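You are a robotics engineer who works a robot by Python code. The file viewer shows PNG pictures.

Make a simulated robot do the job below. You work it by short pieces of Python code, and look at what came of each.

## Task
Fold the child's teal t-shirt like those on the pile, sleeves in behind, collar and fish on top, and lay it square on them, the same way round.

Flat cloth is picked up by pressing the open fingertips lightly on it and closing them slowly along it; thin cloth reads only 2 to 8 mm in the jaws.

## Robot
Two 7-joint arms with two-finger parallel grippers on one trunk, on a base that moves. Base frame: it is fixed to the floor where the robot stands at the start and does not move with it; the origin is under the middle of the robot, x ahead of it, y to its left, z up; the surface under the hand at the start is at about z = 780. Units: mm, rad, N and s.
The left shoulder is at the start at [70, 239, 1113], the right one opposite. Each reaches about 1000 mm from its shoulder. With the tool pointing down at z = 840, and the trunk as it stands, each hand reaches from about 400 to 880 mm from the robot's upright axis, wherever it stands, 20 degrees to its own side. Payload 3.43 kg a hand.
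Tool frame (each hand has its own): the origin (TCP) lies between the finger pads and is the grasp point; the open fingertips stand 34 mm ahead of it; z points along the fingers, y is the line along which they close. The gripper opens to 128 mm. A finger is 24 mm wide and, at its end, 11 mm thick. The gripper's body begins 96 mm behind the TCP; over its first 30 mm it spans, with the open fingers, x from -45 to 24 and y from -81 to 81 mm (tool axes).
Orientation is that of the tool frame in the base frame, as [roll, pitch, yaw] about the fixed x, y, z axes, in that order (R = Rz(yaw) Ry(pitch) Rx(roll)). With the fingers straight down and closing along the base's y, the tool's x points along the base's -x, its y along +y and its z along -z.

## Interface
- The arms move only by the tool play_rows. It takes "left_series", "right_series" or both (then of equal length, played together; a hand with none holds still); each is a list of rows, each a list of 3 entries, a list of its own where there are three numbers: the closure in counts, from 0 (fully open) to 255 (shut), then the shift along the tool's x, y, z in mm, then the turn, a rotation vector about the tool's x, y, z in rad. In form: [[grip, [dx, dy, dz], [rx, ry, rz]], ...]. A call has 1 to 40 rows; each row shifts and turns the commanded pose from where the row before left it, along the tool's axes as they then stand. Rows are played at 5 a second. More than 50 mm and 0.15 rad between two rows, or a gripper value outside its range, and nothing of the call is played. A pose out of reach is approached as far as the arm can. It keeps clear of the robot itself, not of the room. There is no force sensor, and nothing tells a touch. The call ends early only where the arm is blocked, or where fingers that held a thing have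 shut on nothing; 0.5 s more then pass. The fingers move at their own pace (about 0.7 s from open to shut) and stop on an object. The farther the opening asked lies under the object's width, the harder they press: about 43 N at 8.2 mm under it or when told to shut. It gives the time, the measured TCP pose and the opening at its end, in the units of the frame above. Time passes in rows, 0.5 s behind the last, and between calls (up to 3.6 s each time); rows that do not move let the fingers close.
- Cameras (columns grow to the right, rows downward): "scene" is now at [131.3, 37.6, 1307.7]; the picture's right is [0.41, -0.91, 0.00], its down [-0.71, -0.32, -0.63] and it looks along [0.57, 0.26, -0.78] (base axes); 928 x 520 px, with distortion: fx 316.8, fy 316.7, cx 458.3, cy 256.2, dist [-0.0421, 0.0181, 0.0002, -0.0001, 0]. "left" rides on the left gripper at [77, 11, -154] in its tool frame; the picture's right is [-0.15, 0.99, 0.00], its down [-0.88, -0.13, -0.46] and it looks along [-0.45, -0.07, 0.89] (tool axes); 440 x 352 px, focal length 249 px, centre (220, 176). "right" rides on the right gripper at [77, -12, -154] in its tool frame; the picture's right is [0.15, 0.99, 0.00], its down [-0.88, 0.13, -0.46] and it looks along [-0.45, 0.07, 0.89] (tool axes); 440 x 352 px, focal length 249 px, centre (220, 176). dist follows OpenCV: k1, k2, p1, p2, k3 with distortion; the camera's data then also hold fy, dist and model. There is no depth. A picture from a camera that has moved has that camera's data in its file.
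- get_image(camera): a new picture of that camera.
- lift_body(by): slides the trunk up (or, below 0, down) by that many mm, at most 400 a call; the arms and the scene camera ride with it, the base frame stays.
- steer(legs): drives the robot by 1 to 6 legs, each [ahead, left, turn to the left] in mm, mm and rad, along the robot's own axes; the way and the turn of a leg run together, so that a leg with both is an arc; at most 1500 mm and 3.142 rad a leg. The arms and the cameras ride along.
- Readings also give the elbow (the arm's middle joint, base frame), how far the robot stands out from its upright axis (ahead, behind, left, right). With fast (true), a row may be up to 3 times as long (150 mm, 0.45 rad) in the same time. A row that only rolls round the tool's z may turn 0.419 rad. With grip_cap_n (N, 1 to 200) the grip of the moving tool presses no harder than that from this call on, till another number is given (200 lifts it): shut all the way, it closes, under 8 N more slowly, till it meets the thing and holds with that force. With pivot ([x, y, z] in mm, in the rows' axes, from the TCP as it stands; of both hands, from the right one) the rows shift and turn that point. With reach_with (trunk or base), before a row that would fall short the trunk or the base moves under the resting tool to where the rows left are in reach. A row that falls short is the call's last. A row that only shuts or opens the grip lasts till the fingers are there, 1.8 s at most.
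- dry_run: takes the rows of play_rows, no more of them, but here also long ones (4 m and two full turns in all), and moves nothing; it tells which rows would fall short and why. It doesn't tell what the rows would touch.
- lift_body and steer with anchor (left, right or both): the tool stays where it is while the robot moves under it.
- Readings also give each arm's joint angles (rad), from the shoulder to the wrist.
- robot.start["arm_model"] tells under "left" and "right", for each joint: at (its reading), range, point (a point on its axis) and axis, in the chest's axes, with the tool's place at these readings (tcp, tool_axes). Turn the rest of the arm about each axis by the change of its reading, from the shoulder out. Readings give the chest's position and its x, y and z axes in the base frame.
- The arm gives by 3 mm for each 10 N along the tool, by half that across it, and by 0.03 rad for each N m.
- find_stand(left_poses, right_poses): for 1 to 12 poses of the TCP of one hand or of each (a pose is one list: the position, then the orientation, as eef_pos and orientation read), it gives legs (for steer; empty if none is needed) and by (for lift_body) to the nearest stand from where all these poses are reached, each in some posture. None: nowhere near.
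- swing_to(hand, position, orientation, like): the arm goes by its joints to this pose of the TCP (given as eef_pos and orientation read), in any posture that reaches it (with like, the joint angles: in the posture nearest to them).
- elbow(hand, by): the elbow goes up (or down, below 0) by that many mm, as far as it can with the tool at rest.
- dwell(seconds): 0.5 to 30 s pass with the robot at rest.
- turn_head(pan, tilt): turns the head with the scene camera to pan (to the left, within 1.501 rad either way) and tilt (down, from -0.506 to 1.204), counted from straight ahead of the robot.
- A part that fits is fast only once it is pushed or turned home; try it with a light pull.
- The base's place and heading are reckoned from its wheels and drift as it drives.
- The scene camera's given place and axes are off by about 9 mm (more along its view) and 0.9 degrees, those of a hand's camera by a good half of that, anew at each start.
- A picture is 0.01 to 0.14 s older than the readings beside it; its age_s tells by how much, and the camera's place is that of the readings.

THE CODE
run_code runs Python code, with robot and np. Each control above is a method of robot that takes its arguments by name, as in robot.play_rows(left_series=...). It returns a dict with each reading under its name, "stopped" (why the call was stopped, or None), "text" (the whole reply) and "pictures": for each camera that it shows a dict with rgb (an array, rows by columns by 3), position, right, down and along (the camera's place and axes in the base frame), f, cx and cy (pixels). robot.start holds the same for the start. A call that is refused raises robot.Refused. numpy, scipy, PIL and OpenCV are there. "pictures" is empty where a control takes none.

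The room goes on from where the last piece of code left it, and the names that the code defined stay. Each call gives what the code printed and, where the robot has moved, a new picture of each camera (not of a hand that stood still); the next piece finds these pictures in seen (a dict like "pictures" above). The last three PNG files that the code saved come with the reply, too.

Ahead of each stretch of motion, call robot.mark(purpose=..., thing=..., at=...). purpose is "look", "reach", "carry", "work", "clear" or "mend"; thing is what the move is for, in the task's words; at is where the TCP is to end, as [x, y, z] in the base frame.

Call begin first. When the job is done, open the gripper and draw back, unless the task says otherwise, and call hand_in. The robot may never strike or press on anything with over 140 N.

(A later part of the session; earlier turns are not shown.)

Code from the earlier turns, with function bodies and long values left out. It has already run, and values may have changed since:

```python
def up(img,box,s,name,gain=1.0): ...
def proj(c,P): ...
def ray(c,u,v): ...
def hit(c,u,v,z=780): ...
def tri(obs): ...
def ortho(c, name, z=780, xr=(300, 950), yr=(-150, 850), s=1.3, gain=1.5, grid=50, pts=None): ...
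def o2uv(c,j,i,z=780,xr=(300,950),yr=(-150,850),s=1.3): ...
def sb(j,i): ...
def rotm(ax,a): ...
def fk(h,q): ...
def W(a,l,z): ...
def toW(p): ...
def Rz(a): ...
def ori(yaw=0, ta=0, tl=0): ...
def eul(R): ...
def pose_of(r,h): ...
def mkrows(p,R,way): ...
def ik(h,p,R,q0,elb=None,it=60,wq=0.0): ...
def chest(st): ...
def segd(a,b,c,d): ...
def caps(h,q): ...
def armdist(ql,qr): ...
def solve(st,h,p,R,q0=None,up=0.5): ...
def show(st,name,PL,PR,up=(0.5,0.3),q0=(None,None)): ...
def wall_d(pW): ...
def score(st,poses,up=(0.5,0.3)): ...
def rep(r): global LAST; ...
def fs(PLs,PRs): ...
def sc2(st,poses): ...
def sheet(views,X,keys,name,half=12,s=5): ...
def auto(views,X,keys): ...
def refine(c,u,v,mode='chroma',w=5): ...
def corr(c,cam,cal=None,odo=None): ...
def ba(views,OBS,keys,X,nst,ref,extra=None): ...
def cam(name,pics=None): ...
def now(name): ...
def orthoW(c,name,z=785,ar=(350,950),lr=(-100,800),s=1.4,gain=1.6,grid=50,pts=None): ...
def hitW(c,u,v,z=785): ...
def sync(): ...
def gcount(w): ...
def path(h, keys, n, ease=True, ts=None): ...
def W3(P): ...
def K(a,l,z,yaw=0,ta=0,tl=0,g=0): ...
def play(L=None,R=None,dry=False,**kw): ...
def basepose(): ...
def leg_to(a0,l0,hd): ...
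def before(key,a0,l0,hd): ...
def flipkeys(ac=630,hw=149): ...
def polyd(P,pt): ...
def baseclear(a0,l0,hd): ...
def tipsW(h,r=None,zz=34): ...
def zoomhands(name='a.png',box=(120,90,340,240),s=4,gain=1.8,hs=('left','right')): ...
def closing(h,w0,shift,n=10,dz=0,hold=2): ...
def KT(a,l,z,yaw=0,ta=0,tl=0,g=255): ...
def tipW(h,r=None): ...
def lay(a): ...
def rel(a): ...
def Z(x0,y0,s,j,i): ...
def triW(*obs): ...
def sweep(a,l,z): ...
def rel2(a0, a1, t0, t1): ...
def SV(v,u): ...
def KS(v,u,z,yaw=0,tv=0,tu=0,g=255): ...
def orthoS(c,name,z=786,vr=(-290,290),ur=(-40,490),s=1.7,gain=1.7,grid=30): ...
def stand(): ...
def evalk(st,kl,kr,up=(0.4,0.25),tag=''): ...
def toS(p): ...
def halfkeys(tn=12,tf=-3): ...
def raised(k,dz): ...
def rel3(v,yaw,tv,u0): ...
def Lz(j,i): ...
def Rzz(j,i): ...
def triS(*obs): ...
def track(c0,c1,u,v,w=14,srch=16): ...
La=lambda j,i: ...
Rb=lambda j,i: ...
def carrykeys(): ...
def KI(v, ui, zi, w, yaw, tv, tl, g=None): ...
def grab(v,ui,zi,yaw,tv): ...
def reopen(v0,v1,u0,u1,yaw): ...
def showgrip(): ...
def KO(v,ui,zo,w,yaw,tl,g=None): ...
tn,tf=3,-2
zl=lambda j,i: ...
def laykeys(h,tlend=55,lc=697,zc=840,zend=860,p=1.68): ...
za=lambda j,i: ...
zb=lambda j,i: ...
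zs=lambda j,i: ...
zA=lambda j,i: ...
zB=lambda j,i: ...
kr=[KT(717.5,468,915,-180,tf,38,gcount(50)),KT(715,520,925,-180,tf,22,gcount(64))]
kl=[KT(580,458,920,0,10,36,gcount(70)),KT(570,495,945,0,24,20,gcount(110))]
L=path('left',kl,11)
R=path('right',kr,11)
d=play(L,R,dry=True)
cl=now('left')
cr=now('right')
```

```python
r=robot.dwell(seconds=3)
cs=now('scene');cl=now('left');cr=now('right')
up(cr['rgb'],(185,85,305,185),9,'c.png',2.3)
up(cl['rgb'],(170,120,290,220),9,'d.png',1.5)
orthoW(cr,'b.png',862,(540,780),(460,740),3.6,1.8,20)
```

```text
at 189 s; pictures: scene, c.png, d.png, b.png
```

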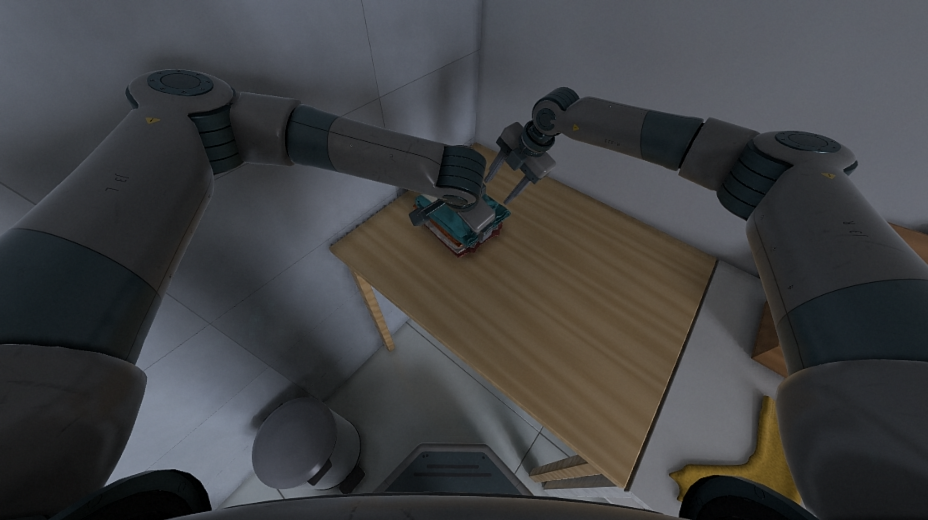

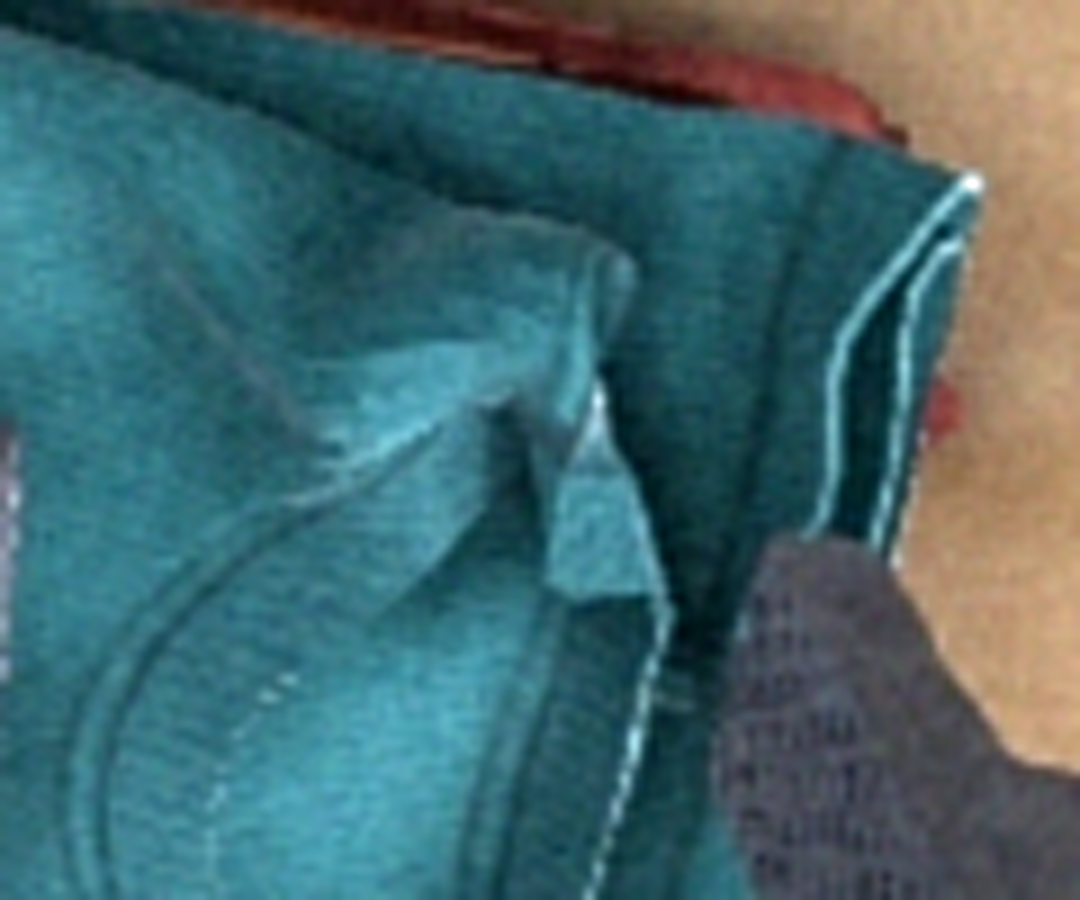

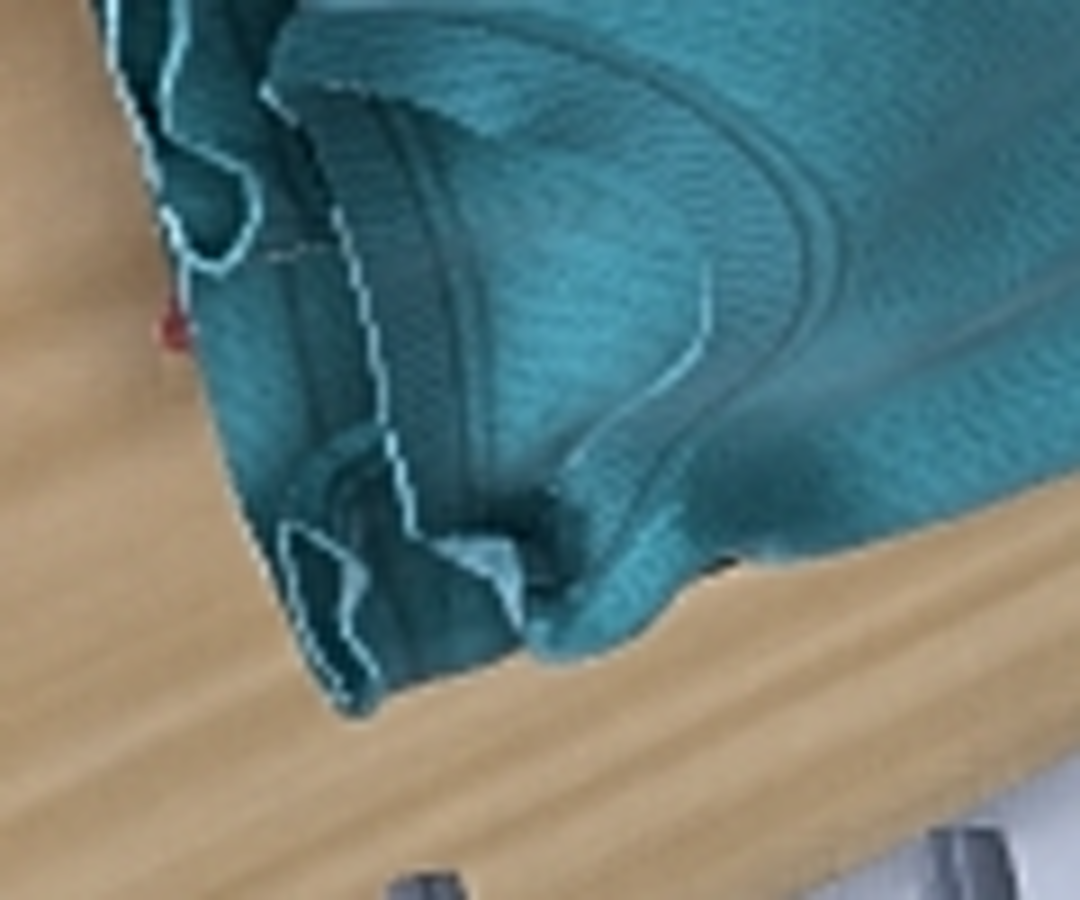

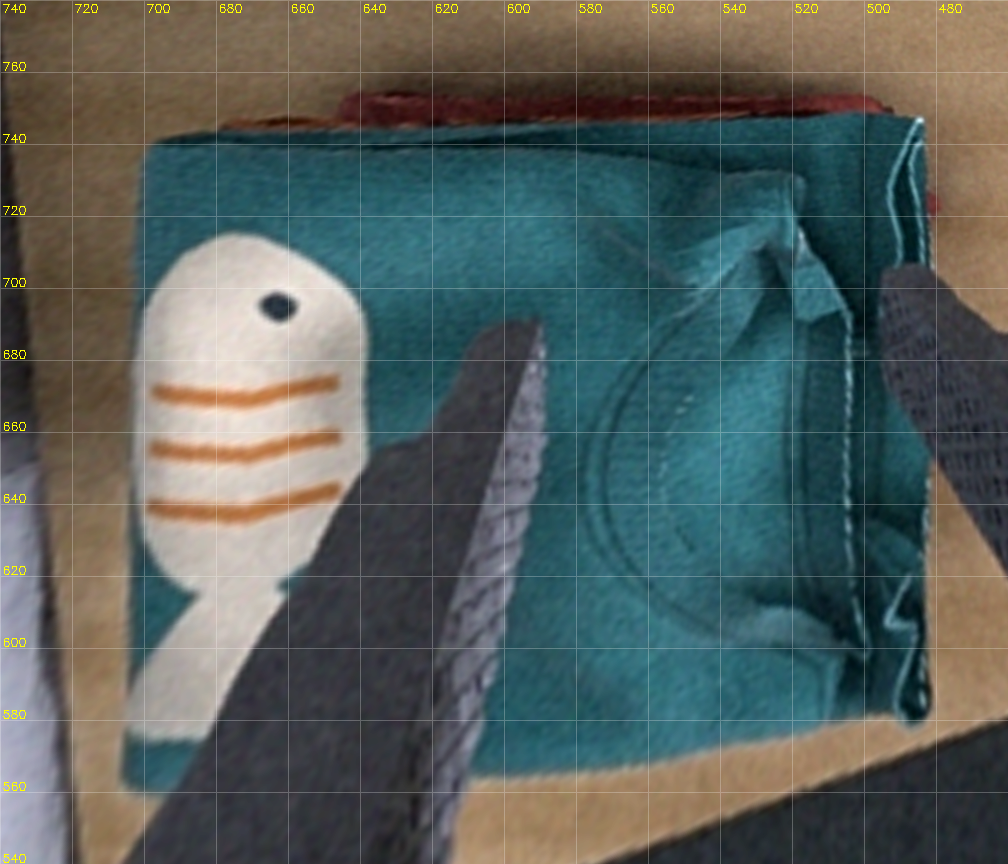

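```python
zc=lambda j,i: Z(185,85,9,j,i)
zd=lambda j,i: Z(170,120,9,j,i)
print('collar far tip',triW((cr,*zc(598,385)),(cl,*zd(522,625))))
print('collar back kink',triW((cr,*zc(668,610)),(cl,*zd(414,535))))
print('flap inner',triW((cr,*zc(552,582)),(cl,*zd(512,542))))
print('collar front bottom',triW((cr,*zc(68,780)),(cl,*zd(842,250))))
print('shoulder top',triW((cr,*zc(570,300)),(cl,*zd(555,655))))
zA=lambda j,i: Z(80,40,3.4,j,i)
zB=lambda j,i: Z(80,40,3.4,j,i-748)
print('collar near tip',triW((cl,*zA(406,304)),(cr,*zB(561,1372))))
print('near shoulder',triW((cl,*zA(428,212)),(cr,*zB(530,1400))))
print('hem near',triW((cl,*zA(324,229)),(cr,*zB(594,1425))))
print('hem far',triW((cl,*zA(441,541)),(cr,*zB(724,968))))
print('fold near',triW((cl,*zA(946,70)),(cr,*zB(110,1272))))
print('stripe end',triW((cl,*zA(775,281)),(cr,*zB(221,1140))))
orthoW(cl,'a.png',862,(540,780),(460,740),3.6,1.3,20)
```

```text
collar far tip (array([717.7, 518. , 866.9]), [array([-1.1, -0.2]), array([-0.8,  0.2])])
collar back kink (array([692.4, 505.3, 861.1]), [array([-0.9, -0.2]), array([-0.7,  0.2])])
flap inner (array([694.4, 518.3, 868.1]), [array([-1.3, -0.2]), array([-0.9,  0.2])])
collar front bottom (array([652.4, 572.3, 875.2]), [array([-0.8, -0. ]), array([-0.8,  0.1])])
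shoulder top (array([726.6, 522.3, 868.9]), [array([-0.9, -0.1]), array([-0.6,  0.1])])
collar near tip (array([598.9, 500.5, 861.7]), [array([-0.3,  0.1]), array([-0.3, -0.1])])
near shoulder (array([574.1, 513.2, 854.2]), [array([-2.7,  0.7]), array([-2.2, -0.4])])
hem near (array([570.8, 484.6, 849.2]), [array([ 0.2, -0.1]), array([0.2, 0. ])])
hem far (array([745. , 488.6, 850.9]), [array([-1.8,  0.6]), array([-3.1, -0.6])])
fold near (array([575.3, 690.7, 877.6]), [array([-0.2, -0. ]), array([-0.2,  0. ])])
stripe end (array([647.9, 643.2, 868.2]), [array([-0.7, -0. ]), array([-0.7,  0. ])])
at 189 s; pictures: a.png
```

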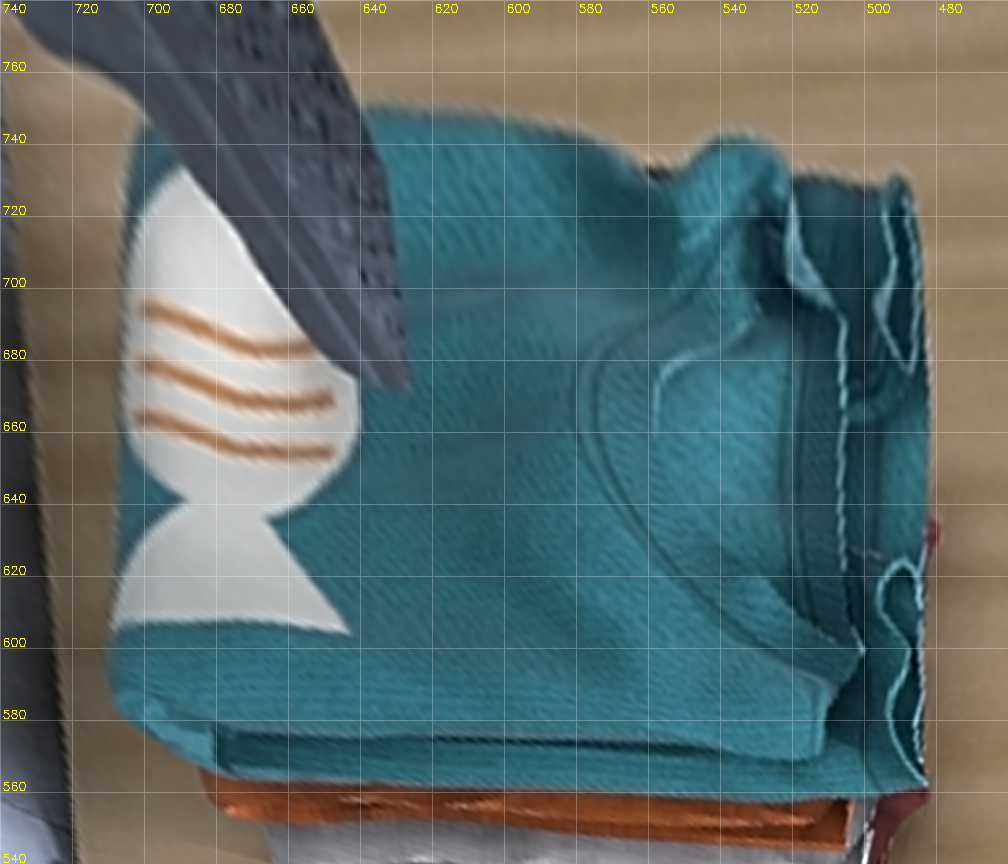

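```python
kl=[KT(535,425,1030,0,16,24,0)]
kr=[KT(715,400,1030,-180,tf,24,0)]
evalk(stand(),kl[0],kr[0])
robot.mark(purpose='clear',thing='folded teal t-shirt on the pile',at=[float(x) for x in kr[-1][0]])
L=path('left',kl,9);R=path('right',kr,9)
d=play(L,R,dry=True)
if 'every row' in d['text']:
    r=play(L,R)
cs=now('scene');cl=now('left');cr=now('right')
up(cs['rgb'],(380,140,540,290),7,'s.png',1.7)
zoomhands('a.png',(0,0,440,260),2.4,1.5)
```

```text
L 0 [ 1.99  0.04 -2.02  1.95  1.36 -1.25  1.1 ] elb [ 264.  540. 1431.] wall 278 | R 0 [ 1.93  0.73 -2.1   1.73 -1.35  0.84  1.67] elb [ 725.  -34. 1372.] | gap 134
left_series max step 16.9 0.023
right_series max step 23.3 0.005
every row is in reach
stopped None t 191.6
left W [ 524.3  412.4 1059.2] w 127.1 q [ 1.74  0.12 -1.75  1.97  1.21 -1.58  1.03] elb [ 259.  586. 1335.] wall 232
right W [ 714.7  386.8 1060.9] w 128.0 q [ 1.59  0.82 -1.56  1.77 -1.6   1.17  1.74] elb [ 741.  -50. 1273.] wall 921
base [85.1, 58.6, 0.896] chest [91.4, 67.0, 1266.7] [740.0, 300.0, 330.0, 600.0]
left meas-cmd [-1.3  0.7 -0.7] rot [ 0.001 -0.     0.001]
right meas-cmd [-1.4  0.7 -0.1] rot [ 0.002 -0.001 -0.003]
at 192 s; pictures: scene, right, left, s.png, a.png
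```

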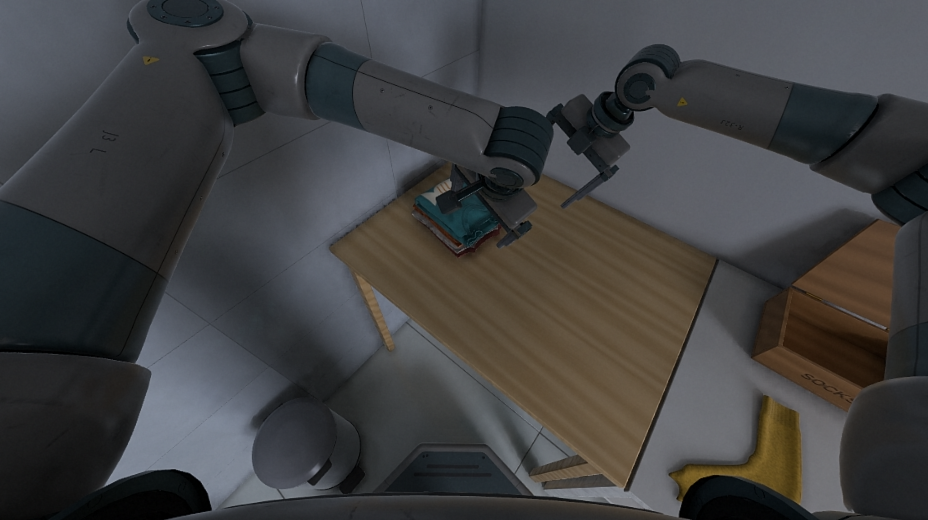

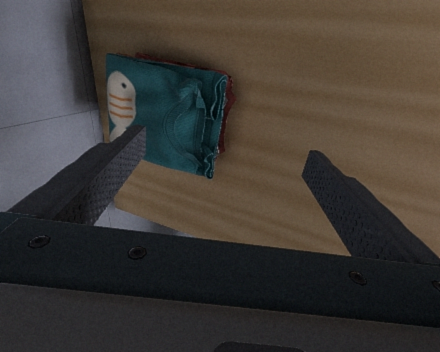

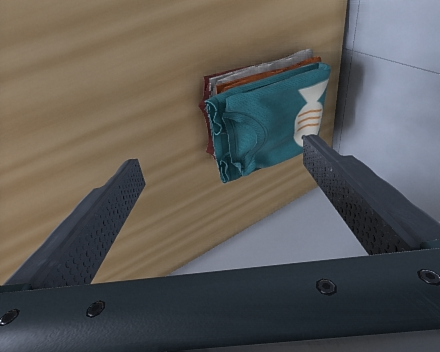

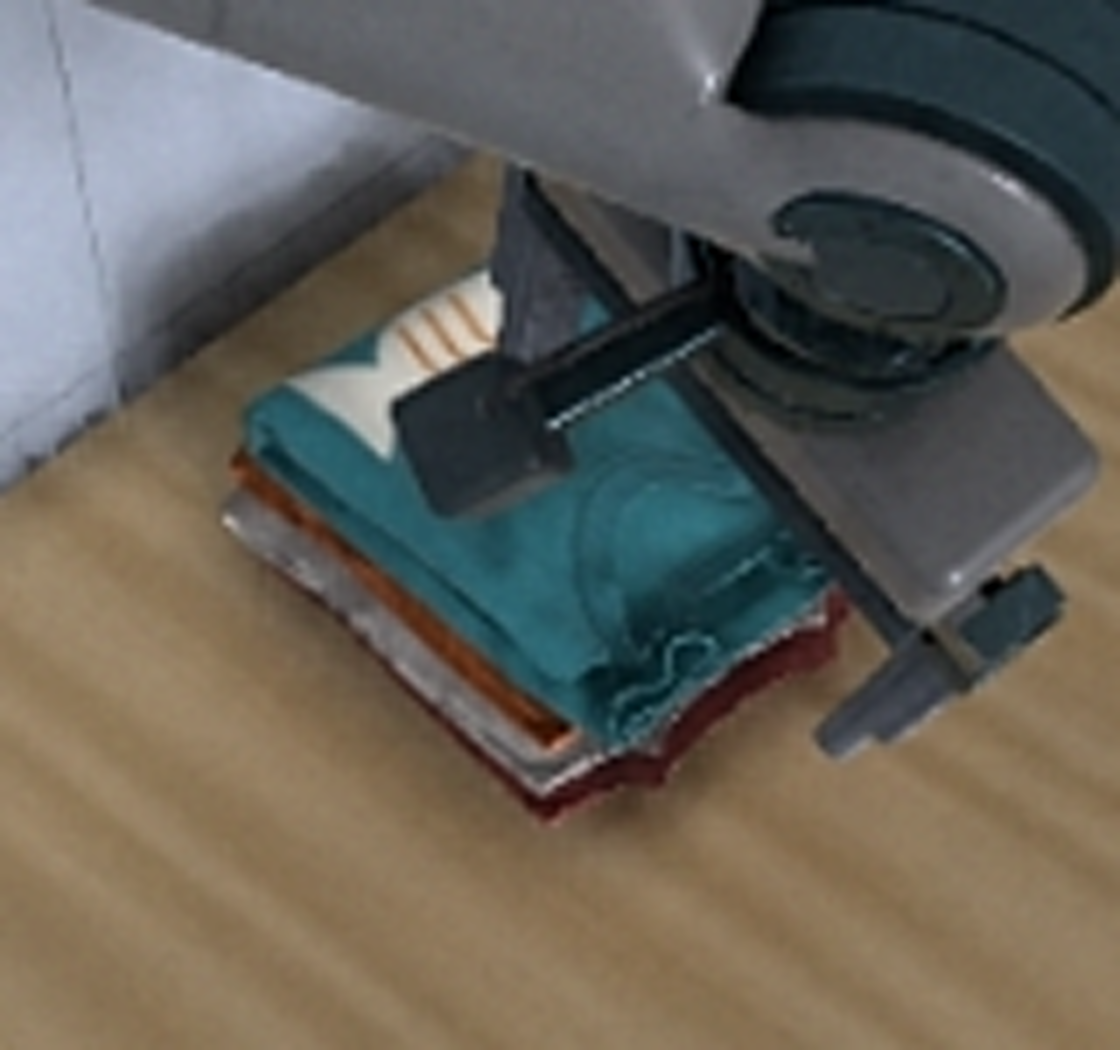

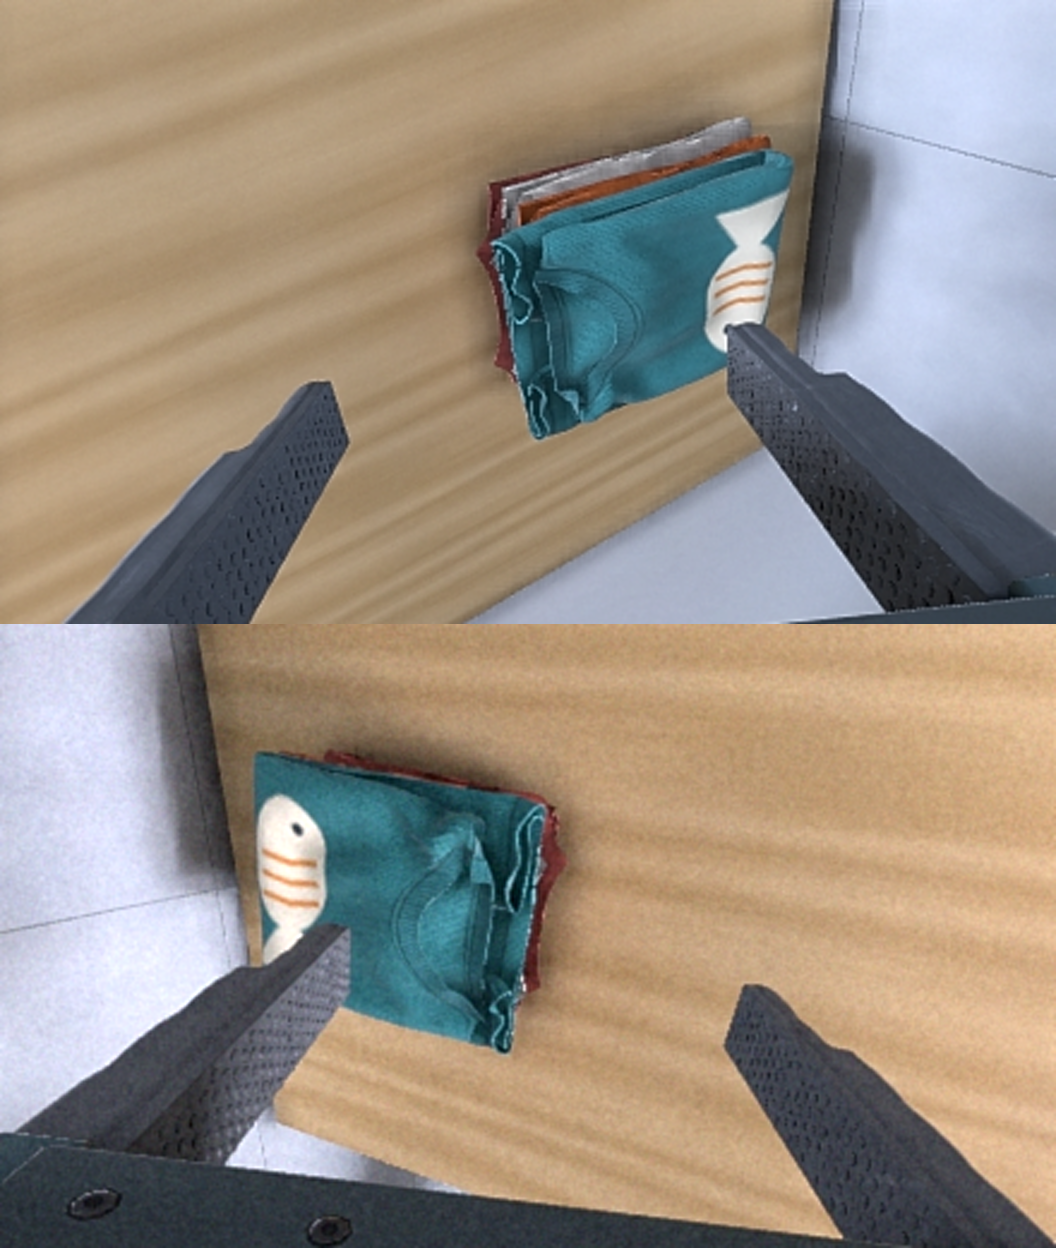

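Request:
hand_in()

```text
Handed in.
```

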